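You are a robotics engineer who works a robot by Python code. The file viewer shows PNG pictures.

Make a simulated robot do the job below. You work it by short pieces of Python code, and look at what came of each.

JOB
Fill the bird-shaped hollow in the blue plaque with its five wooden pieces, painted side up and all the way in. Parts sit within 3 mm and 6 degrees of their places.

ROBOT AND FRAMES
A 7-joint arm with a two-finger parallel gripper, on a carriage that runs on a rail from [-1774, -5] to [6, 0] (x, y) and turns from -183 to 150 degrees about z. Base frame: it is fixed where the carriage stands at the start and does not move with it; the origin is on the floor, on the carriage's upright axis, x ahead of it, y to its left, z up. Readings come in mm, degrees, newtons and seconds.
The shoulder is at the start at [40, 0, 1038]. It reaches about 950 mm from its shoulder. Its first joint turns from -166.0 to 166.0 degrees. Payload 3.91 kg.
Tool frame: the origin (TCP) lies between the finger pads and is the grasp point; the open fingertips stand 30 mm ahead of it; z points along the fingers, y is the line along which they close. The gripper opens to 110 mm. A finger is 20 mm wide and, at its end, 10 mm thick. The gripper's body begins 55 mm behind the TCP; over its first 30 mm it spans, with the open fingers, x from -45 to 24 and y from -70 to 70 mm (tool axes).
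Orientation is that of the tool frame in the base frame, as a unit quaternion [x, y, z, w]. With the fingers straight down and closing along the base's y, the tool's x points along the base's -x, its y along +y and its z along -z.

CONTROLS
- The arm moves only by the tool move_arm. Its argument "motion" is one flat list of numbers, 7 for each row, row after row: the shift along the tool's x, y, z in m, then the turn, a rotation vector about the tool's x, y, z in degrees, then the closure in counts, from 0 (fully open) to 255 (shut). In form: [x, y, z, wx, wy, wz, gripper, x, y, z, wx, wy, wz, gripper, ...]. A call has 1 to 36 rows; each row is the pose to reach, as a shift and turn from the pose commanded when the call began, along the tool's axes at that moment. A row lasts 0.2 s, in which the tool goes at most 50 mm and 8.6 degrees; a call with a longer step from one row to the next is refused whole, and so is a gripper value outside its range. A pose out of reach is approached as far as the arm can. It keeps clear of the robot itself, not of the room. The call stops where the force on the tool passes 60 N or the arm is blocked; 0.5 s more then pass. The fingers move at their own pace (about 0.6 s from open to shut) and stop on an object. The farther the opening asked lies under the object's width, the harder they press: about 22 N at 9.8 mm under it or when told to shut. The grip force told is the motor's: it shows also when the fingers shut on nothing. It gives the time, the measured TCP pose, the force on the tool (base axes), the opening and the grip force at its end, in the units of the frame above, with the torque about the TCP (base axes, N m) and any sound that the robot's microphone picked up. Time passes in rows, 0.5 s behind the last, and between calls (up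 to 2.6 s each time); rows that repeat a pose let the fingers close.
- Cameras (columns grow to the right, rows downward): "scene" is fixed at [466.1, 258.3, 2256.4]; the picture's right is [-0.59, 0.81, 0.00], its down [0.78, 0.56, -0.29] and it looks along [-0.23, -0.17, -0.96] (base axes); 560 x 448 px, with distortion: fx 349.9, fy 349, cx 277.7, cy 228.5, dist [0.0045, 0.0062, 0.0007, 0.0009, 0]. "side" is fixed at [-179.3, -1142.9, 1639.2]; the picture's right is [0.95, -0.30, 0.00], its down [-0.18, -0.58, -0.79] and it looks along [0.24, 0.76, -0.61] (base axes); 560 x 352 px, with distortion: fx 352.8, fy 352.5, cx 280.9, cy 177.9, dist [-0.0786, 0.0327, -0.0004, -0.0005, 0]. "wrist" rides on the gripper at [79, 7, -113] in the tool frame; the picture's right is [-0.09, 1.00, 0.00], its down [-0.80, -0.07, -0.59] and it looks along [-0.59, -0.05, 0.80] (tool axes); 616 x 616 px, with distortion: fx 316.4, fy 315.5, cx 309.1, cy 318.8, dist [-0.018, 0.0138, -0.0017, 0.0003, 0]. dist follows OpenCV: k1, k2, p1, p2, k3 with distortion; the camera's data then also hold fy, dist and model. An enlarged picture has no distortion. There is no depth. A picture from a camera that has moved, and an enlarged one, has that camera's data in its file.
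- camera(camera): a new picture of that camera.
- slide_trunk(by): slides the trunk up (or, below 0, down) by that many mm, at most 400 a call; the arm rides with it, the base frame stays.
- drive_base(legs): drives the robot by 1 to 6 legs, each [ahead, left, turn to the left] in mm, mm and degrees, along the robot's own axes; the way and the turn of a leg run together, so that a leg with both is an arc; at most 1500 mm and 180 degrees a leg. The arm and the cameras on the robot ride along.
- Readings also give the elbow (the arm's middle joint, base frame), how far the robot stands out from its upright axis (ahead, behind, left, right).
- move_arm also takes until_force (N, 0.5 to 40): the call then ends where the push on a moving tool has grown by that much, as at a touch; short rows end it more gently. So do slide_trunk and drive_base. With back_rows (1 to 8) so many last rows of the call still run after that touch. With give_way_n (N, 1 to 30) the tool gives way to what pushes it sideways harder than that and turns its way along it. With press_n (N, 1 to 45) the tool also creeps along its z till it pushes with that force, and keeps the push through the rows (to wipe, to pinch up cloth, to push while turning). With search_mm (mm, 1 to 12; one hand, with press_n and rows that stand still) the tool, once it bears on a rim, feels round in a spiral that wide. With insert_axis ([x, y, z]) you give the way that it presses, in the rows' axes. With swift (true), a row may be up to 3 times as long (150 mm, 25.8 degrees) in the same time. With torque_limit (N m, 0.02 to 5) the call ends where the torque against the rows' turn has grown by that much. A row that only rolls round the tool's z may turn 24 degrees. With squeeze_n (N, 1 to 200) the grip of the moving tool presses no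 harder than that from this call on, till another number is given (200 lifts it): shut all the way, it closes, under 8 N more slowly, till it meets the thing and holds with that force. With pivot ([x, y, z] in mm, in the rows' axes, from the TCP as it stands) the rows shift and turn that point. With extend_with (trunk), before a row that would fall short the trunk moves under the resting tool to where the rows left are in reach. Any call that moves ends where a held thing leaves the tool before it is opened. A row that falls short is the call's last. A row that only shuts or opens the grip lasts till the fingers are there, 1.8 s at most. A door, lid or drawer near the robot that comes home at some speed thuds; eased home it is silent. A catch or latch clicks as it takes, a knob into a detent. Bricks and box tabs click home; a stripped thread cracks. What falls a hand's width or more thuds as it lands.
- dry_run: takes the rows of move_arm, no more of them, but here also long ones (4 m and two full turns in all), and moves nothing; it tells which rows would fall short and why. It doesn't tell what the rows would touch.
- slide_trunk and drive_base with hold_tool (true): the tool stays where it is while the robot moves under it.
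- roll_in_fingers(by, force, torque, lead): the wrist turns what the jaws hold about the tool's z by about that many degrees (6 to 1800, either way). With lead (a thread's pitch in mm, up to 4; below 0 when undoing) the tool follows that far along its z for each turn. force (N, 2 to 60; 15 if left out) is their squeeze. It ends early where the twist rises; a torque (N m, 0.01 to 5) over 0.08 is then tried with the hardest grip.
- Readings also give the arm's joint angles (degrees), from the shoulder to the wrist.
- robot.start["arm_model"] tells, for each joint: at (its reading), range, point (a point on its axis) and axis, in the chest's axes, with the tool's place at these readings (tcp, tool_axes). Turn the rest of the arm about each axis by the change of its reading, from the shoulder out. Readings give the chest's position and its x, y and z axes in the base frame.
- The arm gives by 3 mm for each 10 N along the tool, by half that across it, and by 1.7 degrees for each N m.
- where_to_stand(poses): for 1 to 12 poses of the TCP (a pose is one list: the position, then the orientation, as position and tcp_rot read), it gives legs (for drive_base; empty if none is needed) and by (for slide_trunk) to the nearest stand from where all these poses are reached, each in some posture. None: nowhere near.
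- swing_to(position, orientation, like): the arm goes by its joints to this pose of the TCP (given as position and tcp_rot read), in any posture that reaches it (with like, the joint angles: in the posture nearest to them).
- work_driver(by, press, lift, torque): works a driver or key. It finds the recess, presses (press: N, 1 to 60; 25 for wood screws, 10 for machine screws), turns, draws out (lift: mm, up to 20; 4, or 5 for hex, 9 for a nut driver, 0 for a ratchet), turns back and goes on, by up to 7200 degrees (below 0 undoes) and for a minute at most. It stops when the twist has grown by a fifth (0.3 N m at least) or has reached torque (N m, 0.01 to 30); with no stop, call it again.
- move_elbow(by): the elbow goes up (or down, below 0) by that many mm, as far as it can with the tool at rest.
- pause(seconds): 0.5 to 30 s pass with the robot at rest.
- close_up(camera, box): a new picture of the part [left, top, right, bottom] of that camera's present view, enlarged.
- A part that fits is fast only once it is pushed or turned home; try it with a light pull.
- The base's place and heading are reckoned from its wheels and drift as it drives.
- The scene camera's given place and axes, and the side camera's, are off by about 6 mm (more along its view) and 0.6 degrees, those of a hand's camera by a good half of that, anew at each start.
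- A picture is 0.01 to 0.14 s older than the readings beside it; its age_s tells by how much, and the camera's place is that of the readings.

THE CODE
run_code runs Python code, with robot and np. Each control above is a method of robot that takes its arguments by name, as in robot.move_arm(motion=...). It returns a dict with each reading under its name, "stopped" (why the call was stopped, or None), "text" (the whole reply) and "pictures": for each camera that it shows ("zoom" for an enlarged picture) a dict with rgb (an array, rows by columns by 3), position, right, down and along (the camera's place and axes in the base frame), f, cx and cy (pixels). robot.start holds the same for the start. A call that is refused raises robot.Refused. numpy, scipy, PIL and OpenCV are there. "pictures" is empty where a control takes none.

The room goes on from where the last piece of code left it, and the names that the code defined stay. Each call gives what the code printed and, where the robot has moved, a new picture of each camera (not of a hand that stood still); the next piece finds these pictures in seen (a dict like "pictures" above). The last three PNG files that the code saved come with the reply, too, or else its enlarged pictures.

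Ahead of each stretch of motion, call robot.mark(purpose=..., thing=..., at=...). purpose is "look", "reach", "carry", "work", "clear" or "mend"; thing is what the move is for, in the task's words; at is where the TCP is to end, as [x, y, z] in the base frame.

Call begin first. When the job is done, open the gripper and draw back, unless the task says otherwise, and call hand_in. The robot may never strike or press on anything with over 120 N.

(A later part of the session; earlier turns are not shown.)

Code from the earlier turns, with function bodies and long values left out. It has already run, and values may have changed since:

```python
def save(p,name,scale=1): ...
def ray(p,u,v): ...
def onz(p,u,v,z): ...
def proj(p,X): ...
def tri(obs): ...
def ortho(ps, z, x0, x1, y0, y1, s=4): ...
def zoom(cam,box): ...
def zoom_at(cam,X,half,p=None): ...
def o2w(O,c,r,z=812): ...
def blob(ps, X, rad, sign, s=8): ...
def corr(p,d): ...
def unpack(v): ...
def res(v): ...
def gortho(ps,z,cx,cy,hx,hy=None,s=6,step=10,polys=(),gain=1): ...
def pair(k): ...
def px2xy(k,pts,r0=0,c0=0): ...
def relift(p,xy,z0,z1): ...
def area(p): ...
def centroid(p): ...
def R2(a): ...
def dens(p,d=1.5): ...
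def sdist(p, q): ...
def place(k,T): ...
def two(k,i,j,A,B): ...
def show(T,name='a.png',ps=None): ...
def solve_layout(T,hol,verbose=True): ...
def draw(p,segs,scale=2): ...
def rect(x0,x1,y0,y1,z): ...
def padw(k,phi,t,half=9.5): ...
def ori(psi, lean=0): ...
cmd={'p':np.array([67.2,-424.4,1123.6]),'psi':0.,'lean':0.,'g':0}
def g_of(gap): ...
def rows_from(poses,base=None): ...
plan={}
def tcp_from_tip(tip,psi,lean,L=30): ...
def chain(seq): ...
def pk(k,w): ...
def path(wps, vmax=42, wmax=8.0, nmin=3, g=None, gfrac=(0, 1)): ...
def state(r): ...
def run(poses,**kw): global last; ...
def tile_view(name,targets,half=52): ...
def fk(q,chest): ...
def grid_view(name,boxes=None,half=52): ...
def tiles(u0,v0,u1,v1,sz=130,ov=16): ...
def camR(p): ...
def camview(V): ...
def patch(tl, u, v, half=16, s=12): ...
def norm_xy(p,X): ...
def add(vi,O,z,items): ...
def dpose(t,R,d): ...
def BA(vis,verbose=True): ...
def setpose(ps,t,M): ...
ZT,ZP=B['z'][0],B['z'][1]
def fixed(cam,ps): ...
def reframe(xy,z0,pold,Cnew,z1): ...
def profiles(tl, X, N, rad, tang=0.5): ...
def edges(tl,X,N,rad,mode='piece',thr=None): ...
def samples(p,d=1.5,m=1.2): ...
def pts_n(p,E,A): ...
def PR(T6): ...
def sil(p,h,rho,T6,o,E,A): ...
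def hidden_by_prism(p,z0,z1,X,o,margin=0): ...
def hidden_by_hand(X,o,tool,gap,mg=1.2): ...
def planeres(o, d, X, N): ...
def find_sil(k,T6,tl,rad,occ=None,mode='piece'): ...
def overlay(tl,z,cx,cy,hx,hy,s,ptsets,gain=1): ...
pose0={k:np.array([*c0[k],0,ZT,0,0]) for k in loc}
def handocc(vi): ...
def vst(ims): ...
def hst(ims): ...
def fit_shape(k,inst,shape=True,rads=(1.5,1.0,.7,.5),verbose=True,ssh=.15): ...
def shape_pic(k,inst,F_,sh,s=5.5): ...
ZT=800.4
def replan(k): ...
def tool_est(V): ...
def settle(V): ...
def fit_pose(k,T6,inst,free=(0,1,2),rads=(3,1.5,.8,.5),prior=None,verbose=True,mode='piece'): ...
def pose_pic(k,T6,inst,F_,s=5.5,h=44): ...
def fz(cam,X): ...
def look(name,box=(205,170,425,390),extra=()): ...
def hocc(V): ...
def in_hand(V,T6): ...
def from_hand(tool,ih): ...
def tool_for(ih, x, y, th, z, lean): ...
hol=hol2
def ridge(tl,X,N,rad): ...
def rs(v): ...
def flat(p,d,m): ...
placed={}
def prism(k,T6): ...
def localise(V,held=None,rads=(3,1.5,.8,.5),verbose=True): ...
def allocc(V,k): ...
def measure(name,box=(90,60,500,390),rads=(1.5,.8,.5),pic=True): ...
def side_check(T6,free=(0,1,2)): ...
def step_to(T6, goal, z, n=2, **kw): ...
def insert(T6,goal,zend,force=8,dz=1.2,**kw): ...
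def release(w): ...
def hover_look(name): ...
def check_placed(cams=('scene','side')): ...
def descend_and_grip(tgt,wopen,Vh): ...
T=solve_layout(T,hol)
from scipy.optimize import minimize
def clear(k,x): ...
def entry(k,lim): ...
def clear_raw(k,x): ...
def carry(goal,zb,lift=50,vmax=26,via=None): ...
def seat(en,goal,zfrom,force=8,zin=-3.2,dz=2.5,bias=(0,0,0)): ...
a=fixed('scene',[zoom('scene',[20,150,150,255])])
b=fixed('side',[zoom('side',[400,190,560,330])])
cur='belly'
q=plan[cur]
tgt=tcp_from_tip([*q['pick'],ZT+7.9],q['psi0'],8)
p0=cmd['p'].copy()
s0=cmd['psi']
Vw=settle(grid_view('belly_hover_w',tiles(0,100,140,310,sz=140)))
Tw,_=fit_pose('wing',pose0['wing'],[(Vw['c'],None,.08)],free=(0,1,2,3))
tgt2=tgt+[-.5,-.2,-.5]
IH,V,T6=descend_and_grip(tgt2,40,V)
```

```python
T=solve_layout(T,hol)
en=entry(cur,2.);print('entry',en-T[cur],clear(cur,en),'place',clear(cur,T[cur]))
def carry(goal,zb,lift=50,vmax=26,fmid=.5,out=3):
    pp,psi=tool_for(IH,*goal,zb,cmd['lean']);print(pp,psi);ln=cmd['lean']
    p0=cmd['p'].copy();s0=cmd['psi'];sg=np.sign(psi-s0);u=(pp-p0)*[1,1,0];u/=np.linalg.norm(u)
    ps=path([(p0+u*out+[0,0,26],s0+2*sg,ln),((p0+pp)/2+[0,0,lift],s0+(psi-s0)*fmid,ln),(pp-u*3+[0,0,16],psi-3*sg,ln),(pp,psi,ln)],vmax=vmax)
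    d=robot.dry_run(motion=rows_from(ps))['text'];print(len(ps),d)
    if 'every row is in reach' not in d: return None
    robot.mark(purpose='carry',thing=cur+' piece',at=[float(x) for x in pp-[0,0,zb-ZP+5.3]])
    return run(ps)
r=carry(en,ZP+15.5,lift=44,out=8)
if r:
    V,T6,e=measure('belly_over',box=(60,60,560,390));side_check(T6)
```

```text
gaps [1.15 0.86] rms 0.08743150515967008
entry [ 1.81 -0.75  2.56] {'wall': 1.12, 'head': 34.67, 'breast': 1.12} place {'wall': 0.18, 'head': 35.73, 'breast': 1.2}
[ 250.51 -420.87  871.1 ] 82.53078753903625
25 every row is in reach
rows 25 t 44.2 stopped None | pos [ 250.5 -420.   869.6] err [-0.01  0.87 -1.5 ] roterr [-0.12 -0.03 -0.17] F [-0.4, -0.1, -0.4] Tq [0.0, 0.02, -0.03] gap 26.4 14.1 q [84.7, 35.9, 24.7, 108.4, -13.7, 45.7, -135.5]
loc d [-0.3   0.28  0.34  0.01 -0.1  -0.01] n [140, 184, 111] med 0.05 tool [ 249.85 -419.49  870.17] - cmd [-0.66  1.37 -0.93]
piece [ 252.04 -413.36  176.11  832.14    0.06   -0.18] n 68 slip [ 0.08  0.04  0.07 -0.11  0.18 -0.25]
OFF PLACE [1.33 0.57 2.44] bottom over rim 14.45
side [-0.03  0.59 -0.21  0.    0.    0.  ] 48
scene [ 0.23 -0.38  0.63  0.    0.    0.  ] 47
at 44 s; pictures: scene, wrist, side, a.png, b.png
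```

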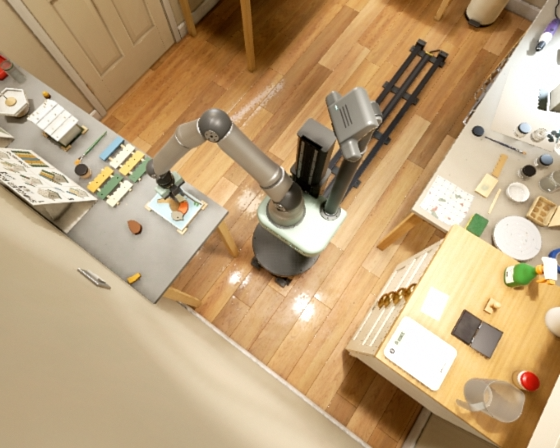

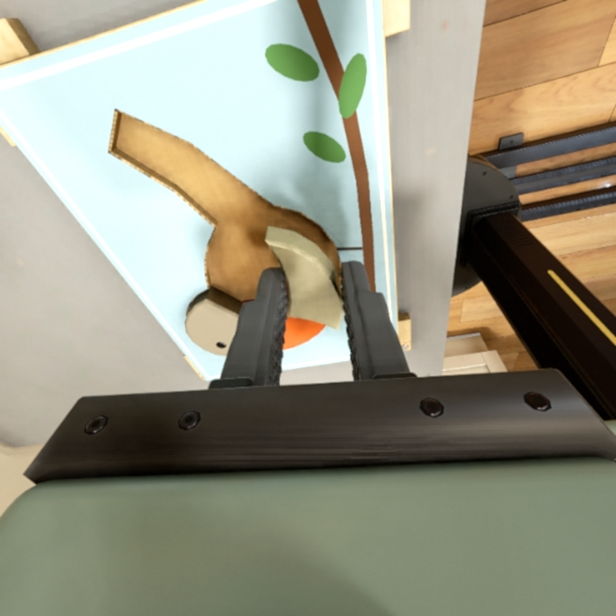

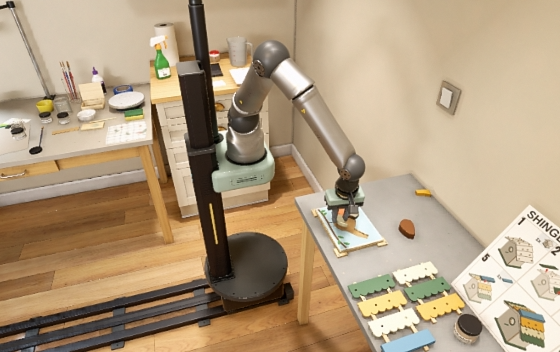

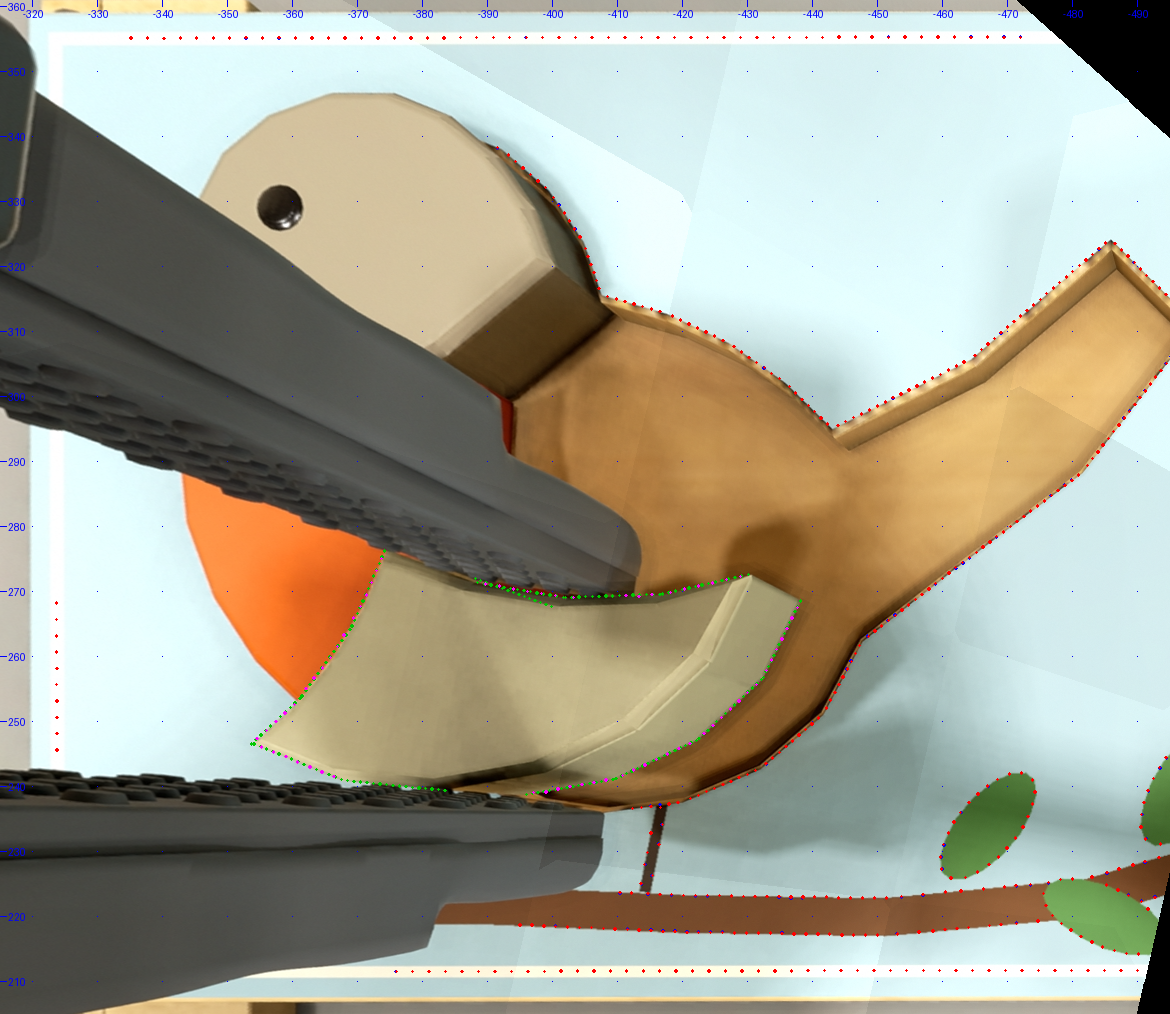

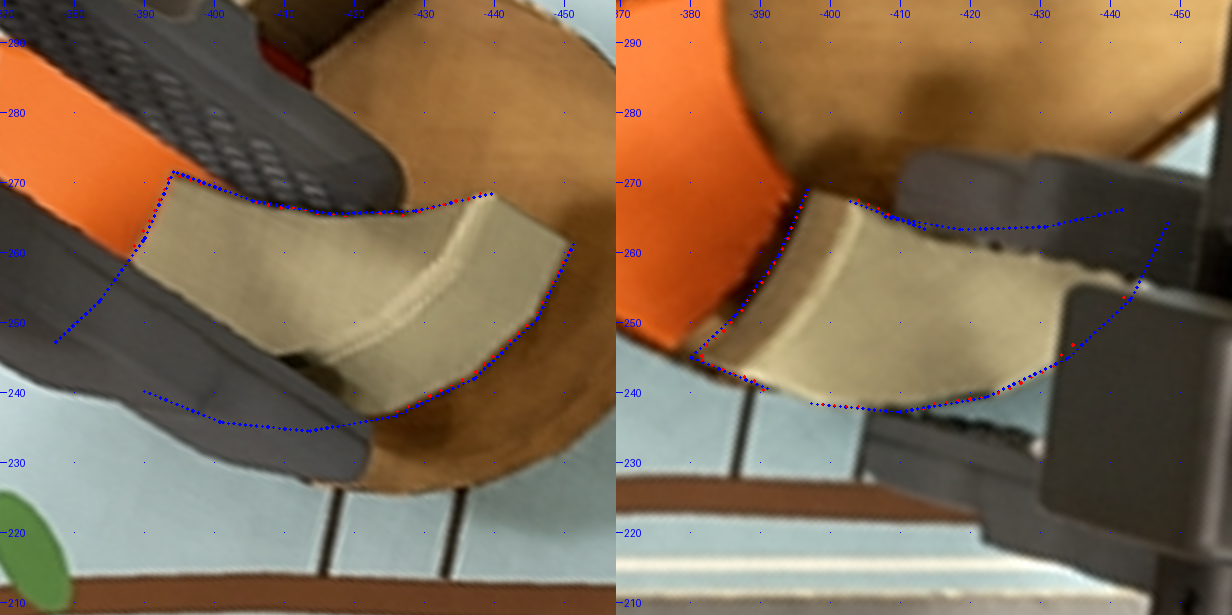

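```python
IH=in_hand(V,T6)
r=seat(en,T[cur]+[-.4,.25,0],T6[3])
V,T6,e=measure('belly_in',box=(60,60,560,390));print(clear(cur,T6[:3]))
```

```text
rows 16 t 47.6 stopped None | pos [ 249.3 -420.4  850.3] err [ 1.37 -0.59  2.49] roterr [-0.11 -0.04  0.33] F [0.1, 0.5, 6.2] Tq [0.08, -0.05, 0.01] gap 26.4 14.4 q [84.0, 38.0, 23.4, 108.8, -14.0, 42.9, -133.6]
loc d [-0.28  0.25 -0.22  0.   -0.12 -0.05] n [127, 180, 84] med 0.32 tool [ 248.35 -419.98  849.68] - cmd [ 0.42 -0.17  1.87]
piece [ 250.88 -413.95  174.    811.79    0.35   -0.17] n 39 slip [ 0.02 -0.02  0.09  0.13  0.28  0.13]
OFF PLACE [ 0.17 -0.02  0.32] bottom over rim -5.9
{'wall': 0.37, 'head': 35.61, 'breast': 1.14}
at 48 s; pictures: scene, wrist, side, a.png
```

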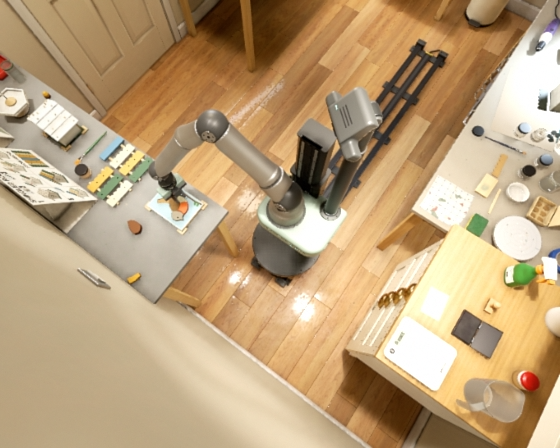

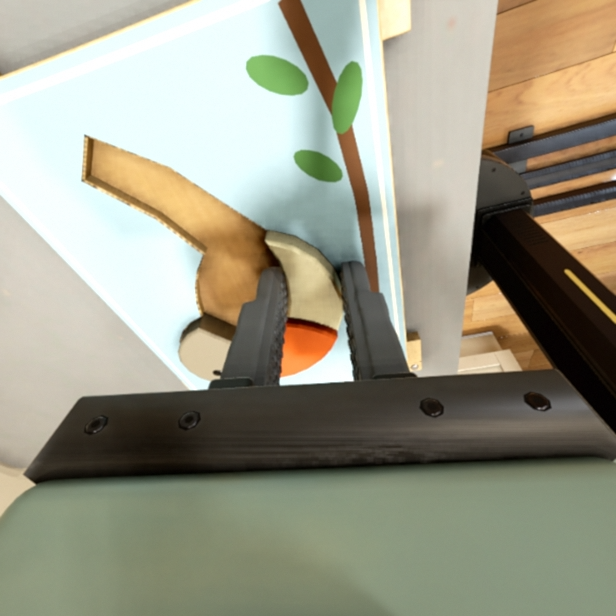

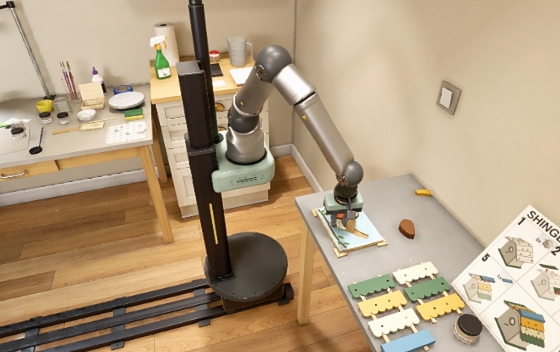

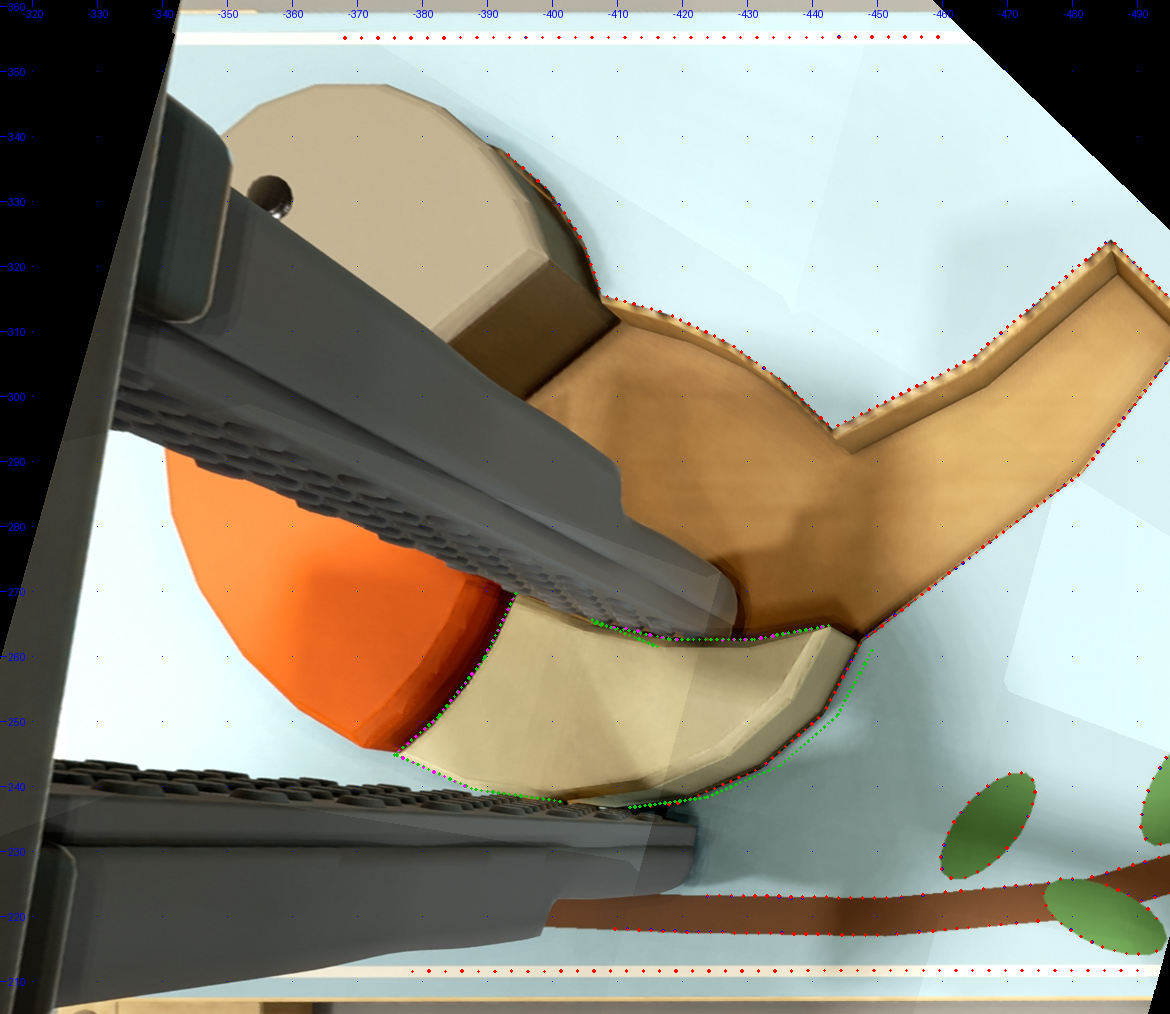

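```python
placed['belly']=T6.copy();placed['belly'][3]=ZP-5.3;placed['belly'][:2]+=[-.5,-.2]
robot.mark(purpose='carry',thing='belly piece',at=[float(x) for x in cmd['p']+[-.7,0,1.7]])
r=run([(cmd['p']+[-.7,0,1.6],cmd['psi'],8,255)])
release(34)
cur='tail';replan(cur);q=plan[cur];q['lean']=12;tgt=tcp_from_tip([*q['pick'],ZT+7.8],q['psi0'],12)
p0=cmd['p'].copy();s0=cmd['psi']
ps=path([(p0+[0,0,24],s0,8),((p0+tgt)/2+[0,0,50],s0+(q['psi0']-s0)*.65,11),(tgt+[-14,-1,36],q['psi0'],12),(tgt+[-2,0,19],q['psi0'],12)],vmax=34,g=g_of(42),gfrac=(.3,.9))
def wallgap(ps):
    pts=np.array([[x,y,z] for x in(-45,24) for y in(-70,70) for z in(-55,-125)]+[[105,y,-120] for y in(-15,30)],float)
    return min(660-(ori(psi,ln).apply(pts)+p)[:,0].max() for p,psi,ln,g in ps)
print('least gap of the hand box to the wall',wallgap(ps),wallgap([(tgt,q['psi0'],12,0)]))
robot.mark(purpose='reach',thing='tail piece',at=[float(x) for x in tgt])
r=run(ps)
V,T6,F_=hover_look('tail_hover')
check_placed();
save(hst([zoom('scene',[95,215,188,290])['rgb'],zoom('side',[380,140,473,205])['rgb']]),'c.png',1.3)
```

```text
rows 1 t 48.0 stopped None | pos [ 249.1 -420.6  850.4] err [ 1.87 -0.79  0.99] roterr [ 0.05 -0.05  0.33] F [1.3, 0.0, -0.5] Tq [0.03, 0.03, 0.02] gap 26.4 14.5 q [84.1, 38.0, 23.5, 108.8, -14.0, 43.0, -133.7]
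rows 1 t 48.6 stopped None | pos [ 248.8 -420.7  850.3] err [ 1.57 -0.89  0.89] roterr [-0.03 -0.09 -0.24] F [0.1, -0.8, 0.1] Tq [-0.02, 0.01, 0.0] gap 34.1 0.0 q [84.1, 38.0, 23.4, 108.8, -13.8, 43.0, -133.4]
tail {'w': np.float64(21.080568450354054), 'gl': array([-13.46,   4.24]), 'place': array([ 307.5 , -482.15]), 'pick': array([ 617.32, -345.53]), 'psi1': -220, 'psi0': np.float64(-10.427124165727548), 'lean': 18} [8.2 9.4] [5.5 9.5]
least gap of the hand box to the wall 6.0972720796575 4.0972720796575
rows 16 t 52.4 stopped None | pos [ 609.5 -345.3  858.1] err [ 0.31 -0.9   1.56] roterr [-0.25  0.03 -0.33] F [0.5, 0.2, 0.4] Tq [-0.01, 0.03, 0.0] gap 42.2 0.1 q [32.8, 50.6, 0.4, 77.2, 6.0, 41.0, -26.0]
tool est [ 609.18 -345.05  857.76] - cmd [-0.01 -0.64  1.21]
tail pose [ 630.44 -349.7    -0.01  799.91    0.      0.  ] n [91] med 0.51
vs expected [-0.33  0.14  0.29 -0.31  0.    0.  ]
at 52 s; pictures: scene, wrist, side, a.png, b.png, c.png
```

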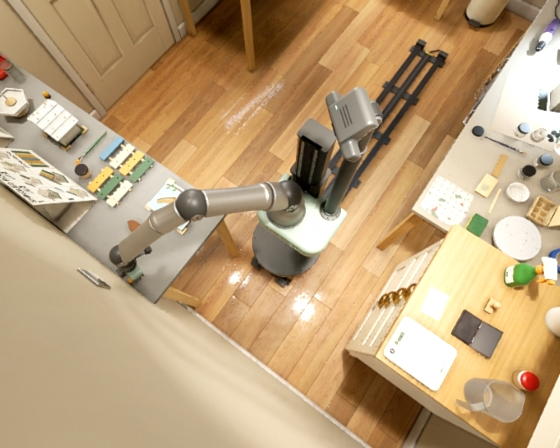

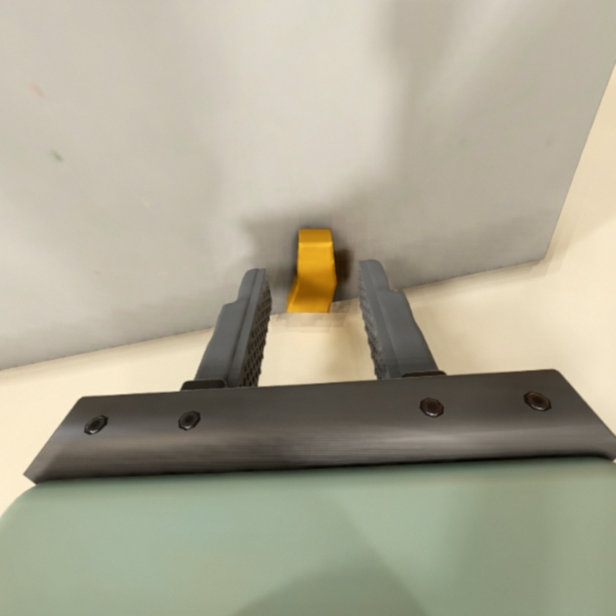

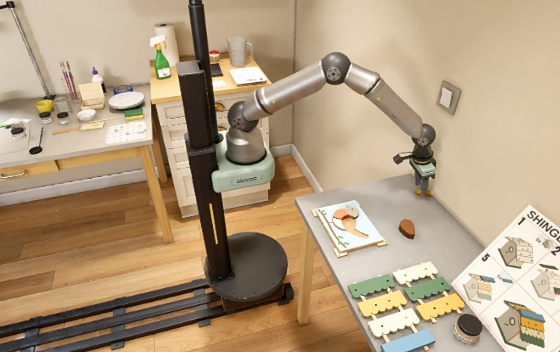

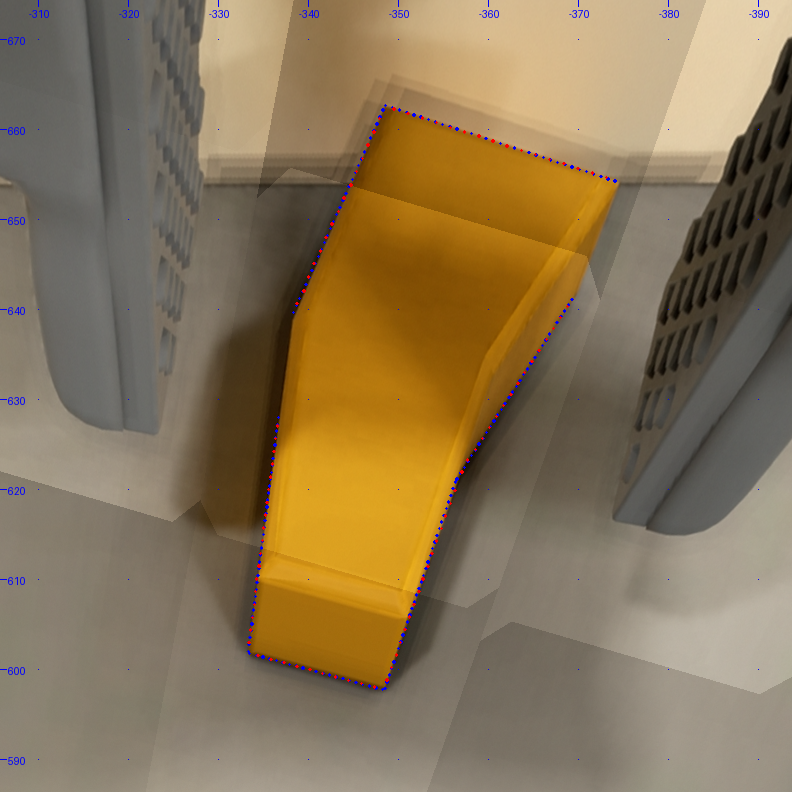

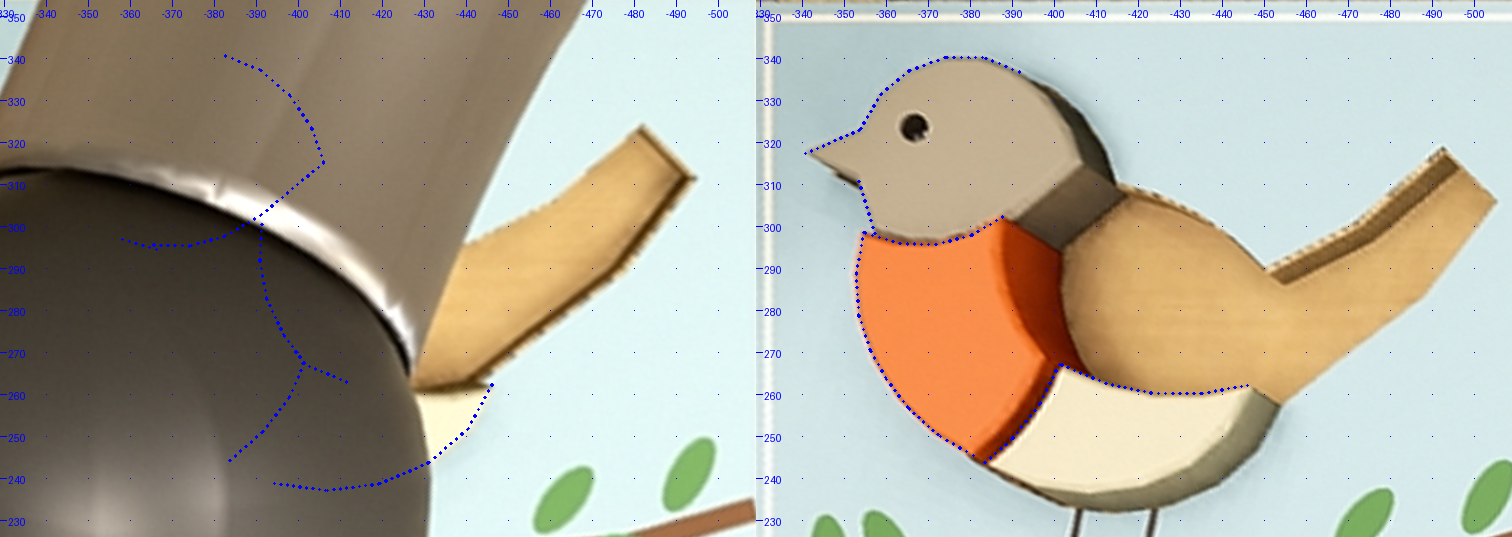

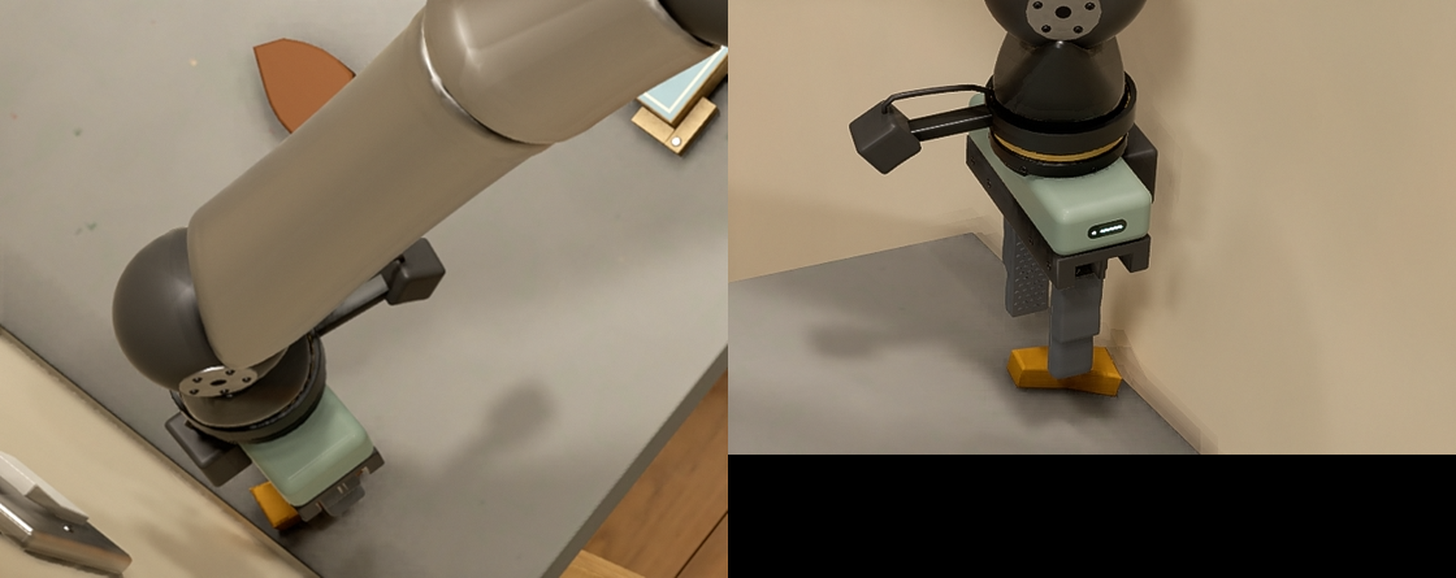

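```python
IH,V,T6=descend_and_grip(tgt+[-.3,0,-.5],35,V);print(IH and IH[0])
```

```text
rows 4 t 53.7 stopped None | pos [ 610.7 -344.9  837. ] err [-0.19 -0.5  -0.04] roterr [-0.19  0.02  0.13] F [0.6, -0.2, 0.6] Tq [0.0, 0.0, 0.01] gap 35.1 0.0 q [32.8, 52.6, 0.6, 76.9, 6.0, 39.4, -26.4]
tool est [ 610.66 -344.29  837.57] - cmd [-0.23  0.11  0.53]
tail pose [ 630.08 -349.12    0.11  800.3     0.      0.  ] n [91] med 0.59
vs expected [-0.68  0.72  0.41  0.08  0.    0.  ] tips above piece bottom 7.930816762108293 tip vs grip point [ 0.17 -0.61]
tail h 14.14 rho 1.52 pose [ 630.57 -349.71    0.19  800.37    0.      0.  ] shifts [-0.32  0.   -0.33  0.49  0.42 -0.16  0.22 -0.34] n [91, 91, 91, 91] med 0.23694550923199353 area -1090.4049032984578
tail pose [ 630.11 -349.19    0.25  800.48    0.      0.  ] n [90] med 0.02
rows 2 t 54.9 stopped None | pos [ 610.7 -345.   837. ] err [-0.19 -0.6  -0.04] roterr [-0.17  0.02  0.02] F [0.1, -0.2, 0.5] Tq [0.0, -0.01, 0.02] gap 20.1 13.4 q [32.8, 52.6, 0.6, 76.9, 6.0, 39.4, -26.4]
tool est [ 610.62 -344.36  837.57] - cmd [-0.28  0.05  0.53]
tail pose [ 630.08 -349.82   -0.33  800.57    0.      0.  ] n [50] med 0.56
[-11.99  -1.73  40.39]
at 55 s; pictures: scene, wrist, side, a.png
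```

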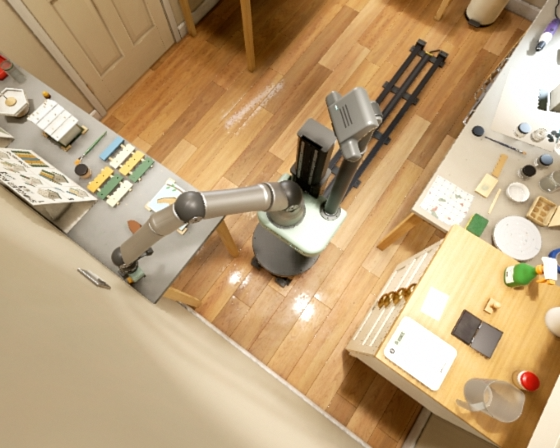

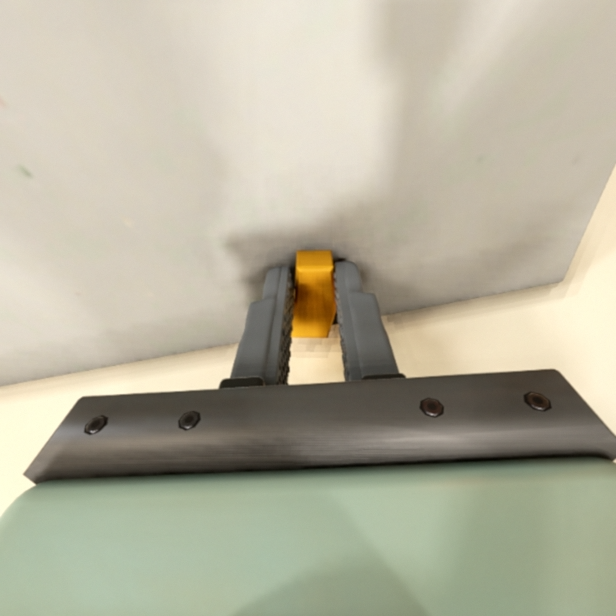

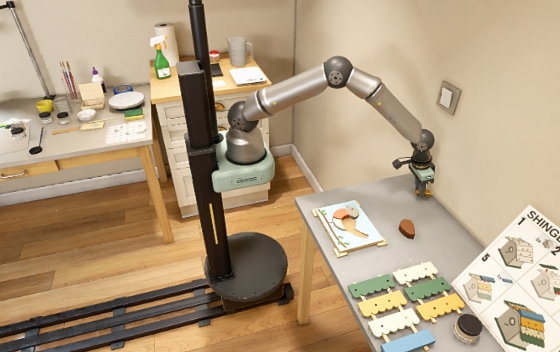

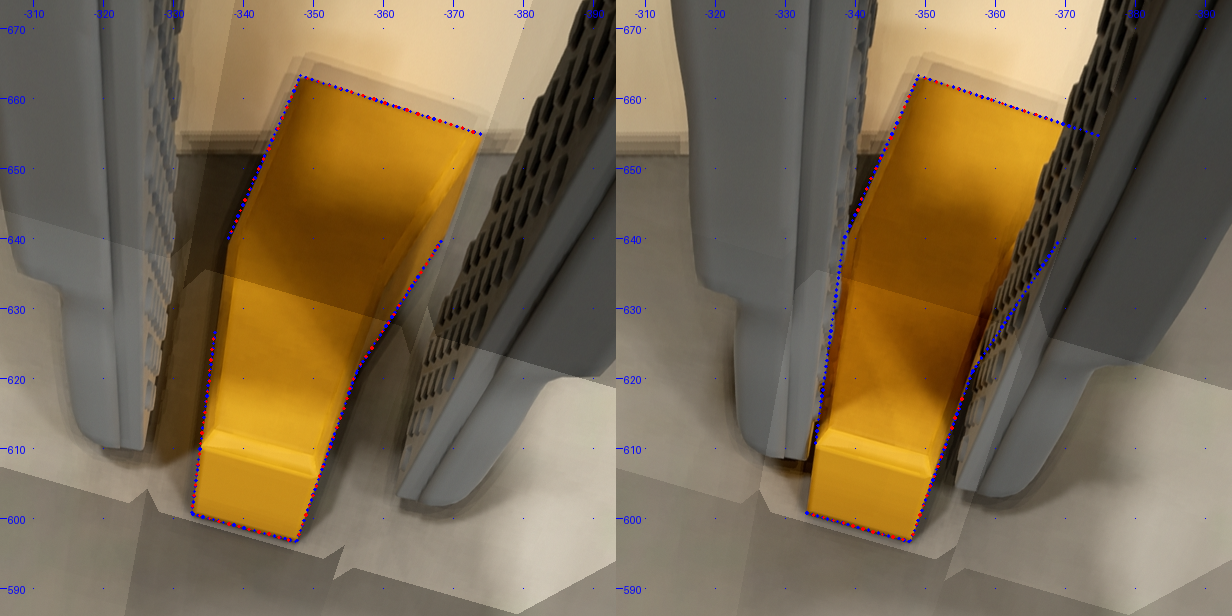

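```python
T=solve_layout(T,hol)
for lim in(2,4,6,8):
    en=entry(cur,lim);print(lim,'entry',en-T[cur],clear(cur,en))
en=entry(cur,5.);print('entry',en-T[cur],clear(cur,en),'place',clear(cur,T[cur]))
def carry(goal,zb,lift=50,vmax=26,fmid=.5,out=3):
    pp,psi=tool_for(IH,*goal,zb,cmd['lean']);print(pp,psi);ln=cmd['lean']
    p0=cmd['p'].copy();s0=cmd['psi'];sg=np.sign(psi-s0);u=(pp-p0)*[1,1,0];u/=np.linalg.norm(u)
    ps=path([(p0+u*out+[0,0,26],s0+2*sg,ln),((p0+pp)/2+[0,0,lift],s0+(psi-s0)*fmid,ln),(pp-u*3+[0,0,18],psi-3*sg,ln),(pp,psi,ln)],vmax=vmax)
    d=robot.dry_run(motion=rows_from(ps))['text'];print(len(ps),d,'wall gap',wallgap(ps))
    if 'every row is in reach' not in d or wallgap(ps)<4: return None
    robot.mark(purpose='carry',thing=cur+' piece',at=[float(x) for x in pp-[0,0,zb-ZP+5.3]])
    return run(ps)
r=carry(en,ZP+6,lift=48,out=18,fmid=.45)
if r:
    V,T6,e=measure('tail_over',box=(60,60,560,390));side_check(T6)
```

```text
gaps [1.15 0.89] rms 0.0870377944695425
2 entry [0.01 0.14 0.04] {'wall': 0.17, 'head': 43.31, 'breast': 50.99, 'belly': 19.21}
4 entry [0.01 0.14 0.04] {'wall': 0.17, 'head': 43.31, 'breast': 50.99, 'belly': 19.21}
6 entry [0.01 0.14 0.04] {'wall': 0.17, 'head': 43.31, 'breast': 50.99, 'belly': 19.21}
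8 entry [0.01 0.14 0.04] {'wall': 0.17, 'head': 43.31, 'breast': 50.99, 'belly': 19.21}
entry [0.01 0.14 0.04] {'wall': 0.17, 'head': 43.31, 'breast': 50.99, 'belly': 19.21} place {'wall': 0.07, 'head': 43.42, 'breast': 51.11, 'belly': 19.31}
[ 312.22 -485.66  860.7 ] -219.6870588639272
30 every row is in reach wall gap 9.16272523412124
rows 30 t 61.3 stopped None | pos [ 312.4 -485.7  860.2] err [ 0.18 -0.04 -0.5 ] roterr [ 0.15 -0.09 -0.08] F [-1.3, 0.5, -1.4] Tq [0.0, -0.03, 0.04] gap 20.1 12.8 q [27.5, 60.1, -53.5, 84.7, 41.9, 70.0, 131.5]
loc d [ 0.28 -0.39 -0.45  0.04 -0.06 -0.1 ] n [70, 82, 154] med 0.08 tool [ 311.83 -486.    859.59] - cmd [-0.39 -0.34 -1.11]
piece [ 297.45 -471.41  150.02  822.52    0.34    0.32] n 47 slip [-0.1   0.22 -0.18 -0.09  0.3   0.29]
OFF PLACE [-0.38  0.21 -0.3 ] bottom over rim 4.83
side [-0.06  0.41  1.12  0.    0.    0.  ] 50
scene [0. 0. 0. 0. 0. 0.] 0
at 61 s; pictures: scene, wrist, side, a.png, b.png
```

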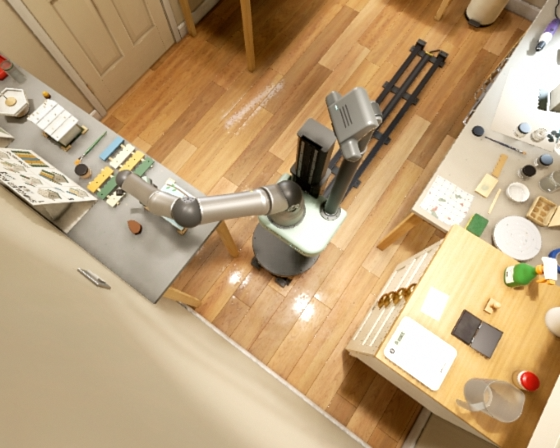

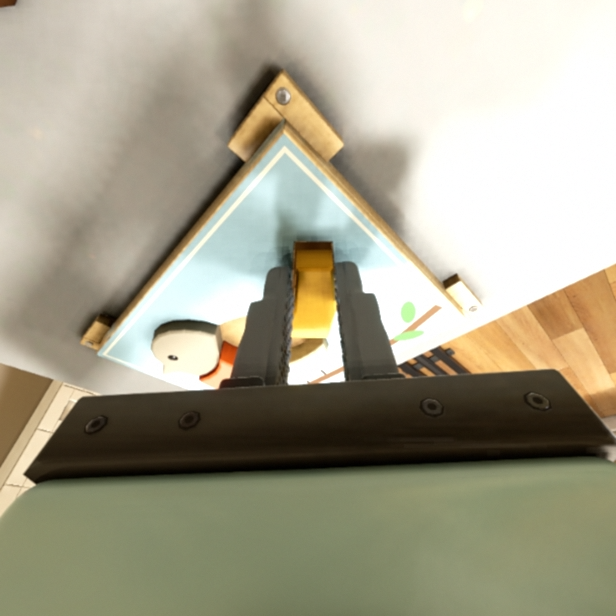

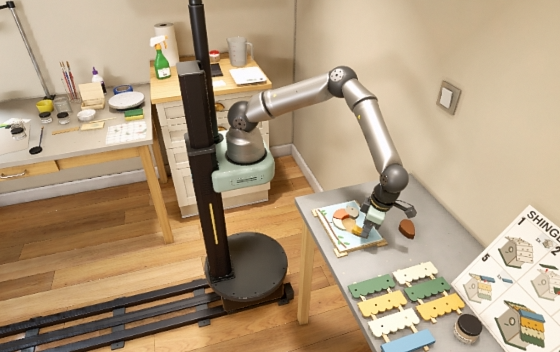

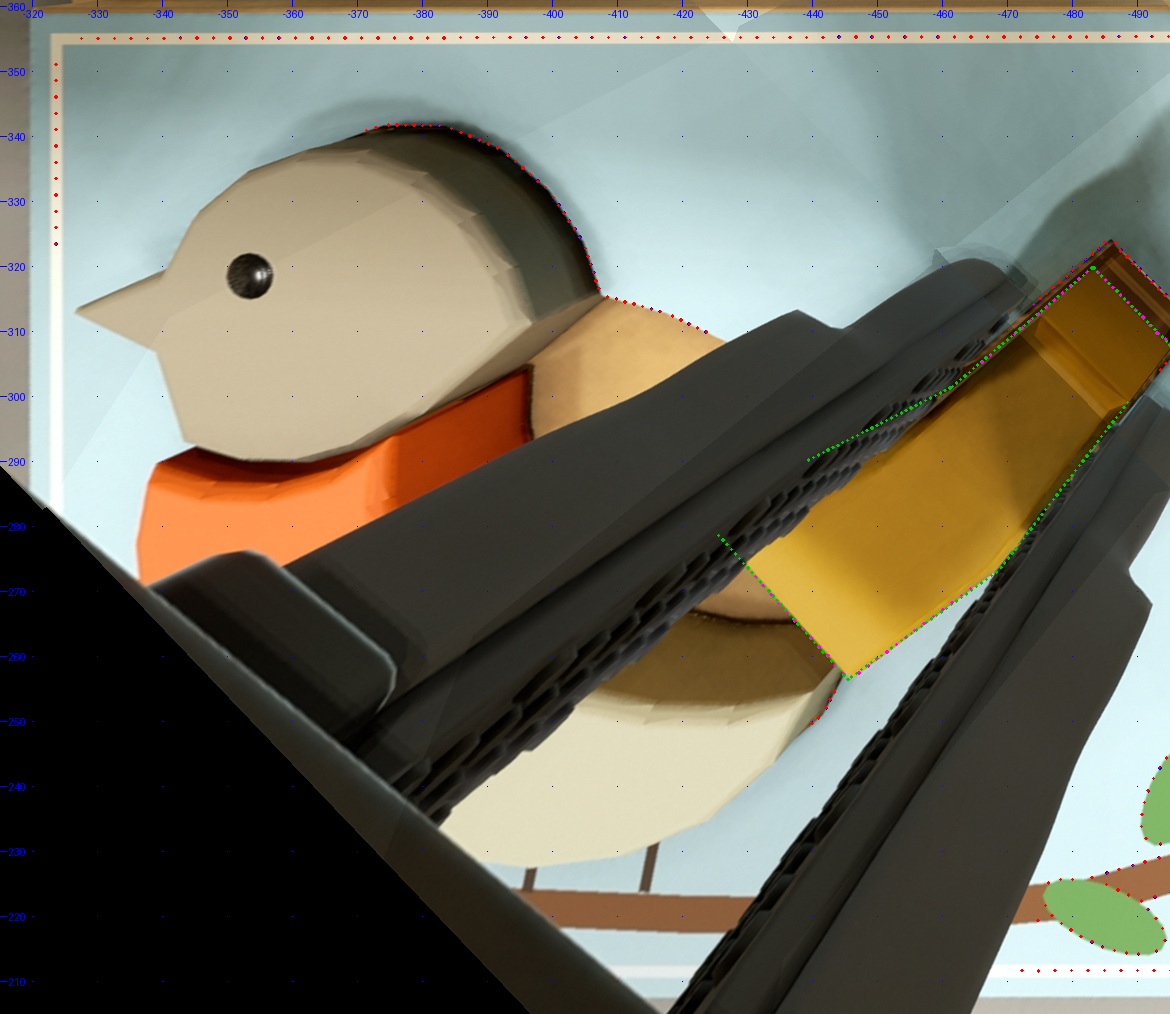

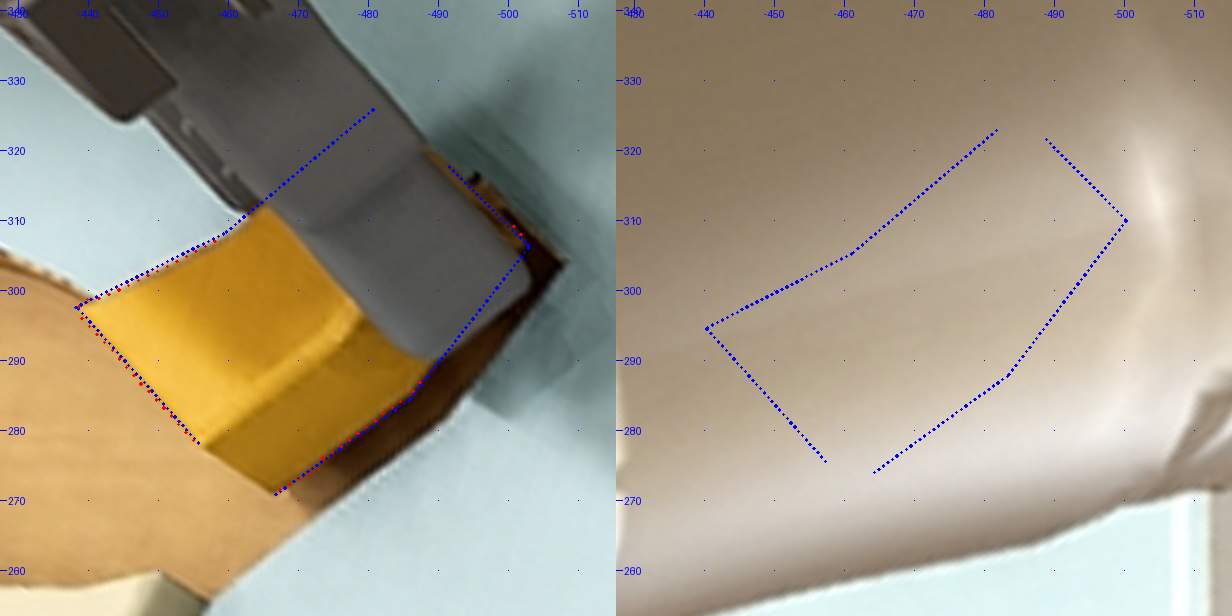

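```python
IH=in_hand(V,T6)
u=np.array([-.64,.77]);w=np.array([.77,.64])
for a in(0,2,3,4):
    s=minimize(lambda d:-min(clear_raw(cur,T[cur]+np.r_[u*a+w*d[0],d[1]])),[0,0],method='Nelder-Mead',options=dict(initial_simplex=[[0,0],[.3,0],[0,.6]]))
    print(a,s.x,-s.fun)
    if a==3: en=T[cur]+np.r_[u*a+w*s.x[0],s.x[1]]
def seat(en,goal,zfrom,force=8,zin=-3.2,dz=2.5,bias=(0,0,0),ztop=1.5):
    ln=cmd['lean'];ps=[];b=np.array(bias,float)
    def add(x,z):
        p,psi=tool_for(IH,*x,z,ln);ps.append((p+b,psi,ln,cmd['g']))
    for z in np.linspace(zfrom,ZP+ztop,max(2,int(np.ceil((zfrom-ZP-ztop)/dz))+1))[1:]: add(en,z)
    for z in np.linspace(ZP+ztop,ZP+zin,4)[1:]: add(en,z)
    if np.abs(np.array(goal)-en).max()>.15:
        for a in(.4,.8,1): add(en+(np.array(goal)-en)*a,ZP+zin-.7*a)
    for z in(-4.9,-5.9,-6.9,-7.9): add(goal,ZP+z)
    r=run(ps,until_force=force)
    if r['stopped']:
        import re;i=int(re.search(r'row (\d+)',r['stopped']).group(1))-1
        cmd.update(p=ps[i][0].copy(),psi=ps[i][1]);print('stopped in row',i+1,'of',len(ps))
    return r
r=seat(en,T[cur]+np.r_[-u*.5,0],T6[3]+.5,dz=2,ztop=2,bias=(.15,.15,0))
V,T6,e=measure('tail_in',box=(60,60,560,390));print(clear(cur,T6[:3]));side_check(T6)
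```

```text
0 [0.08 0.15] 0.16076290710762253
2 [0.12 0.11] 0.11248528705743321
3 [ 0.2  -2.03] 0.10131429810358894
4 [ 0.25 -2.54] 0.10010256919241811
rows 12 t 63.9 stopped None | pos [ 313.2 -485.5  849.1] err [0.38 0.72 2.21] roterr [ 0.11  0.17 -0.31] F [0.0, 0.4, 5.1] Tq [0.01, 0.06, 0.01] gap 20.1 12.8 q [27.6, 61.0, -53.0, 84.6, 42.3, 69.2, 131.7]
loc d [-0.45 -0.71 -0.15 -0.04 -0.07 -0.22] n [70, 78, 141] med 0.03 tool [ 312.28 -485.73  849.23] - cmd [-0.53  0.49  2.34]
piece [ 298.11 -471.27  152.01  812.51   -0.11    1.08] n 38 slip [ 0.26 -0.09  2.21  0.34 -0.32  0.57]
OFF PLACE [0.28 0.35 1.69] bottom over rim -5.18
{'wall': -0.91, 'head': 43.5, 'breast': 50.65, 'belly': 19.51}
side [-0.82  0.09 -1.17  0.    0.    0.  ] 31
scene [0. 0. 0. 0. 0. 0.] 0
at 64 s; pictures: scene, wrist, side, a.png, b.png
```

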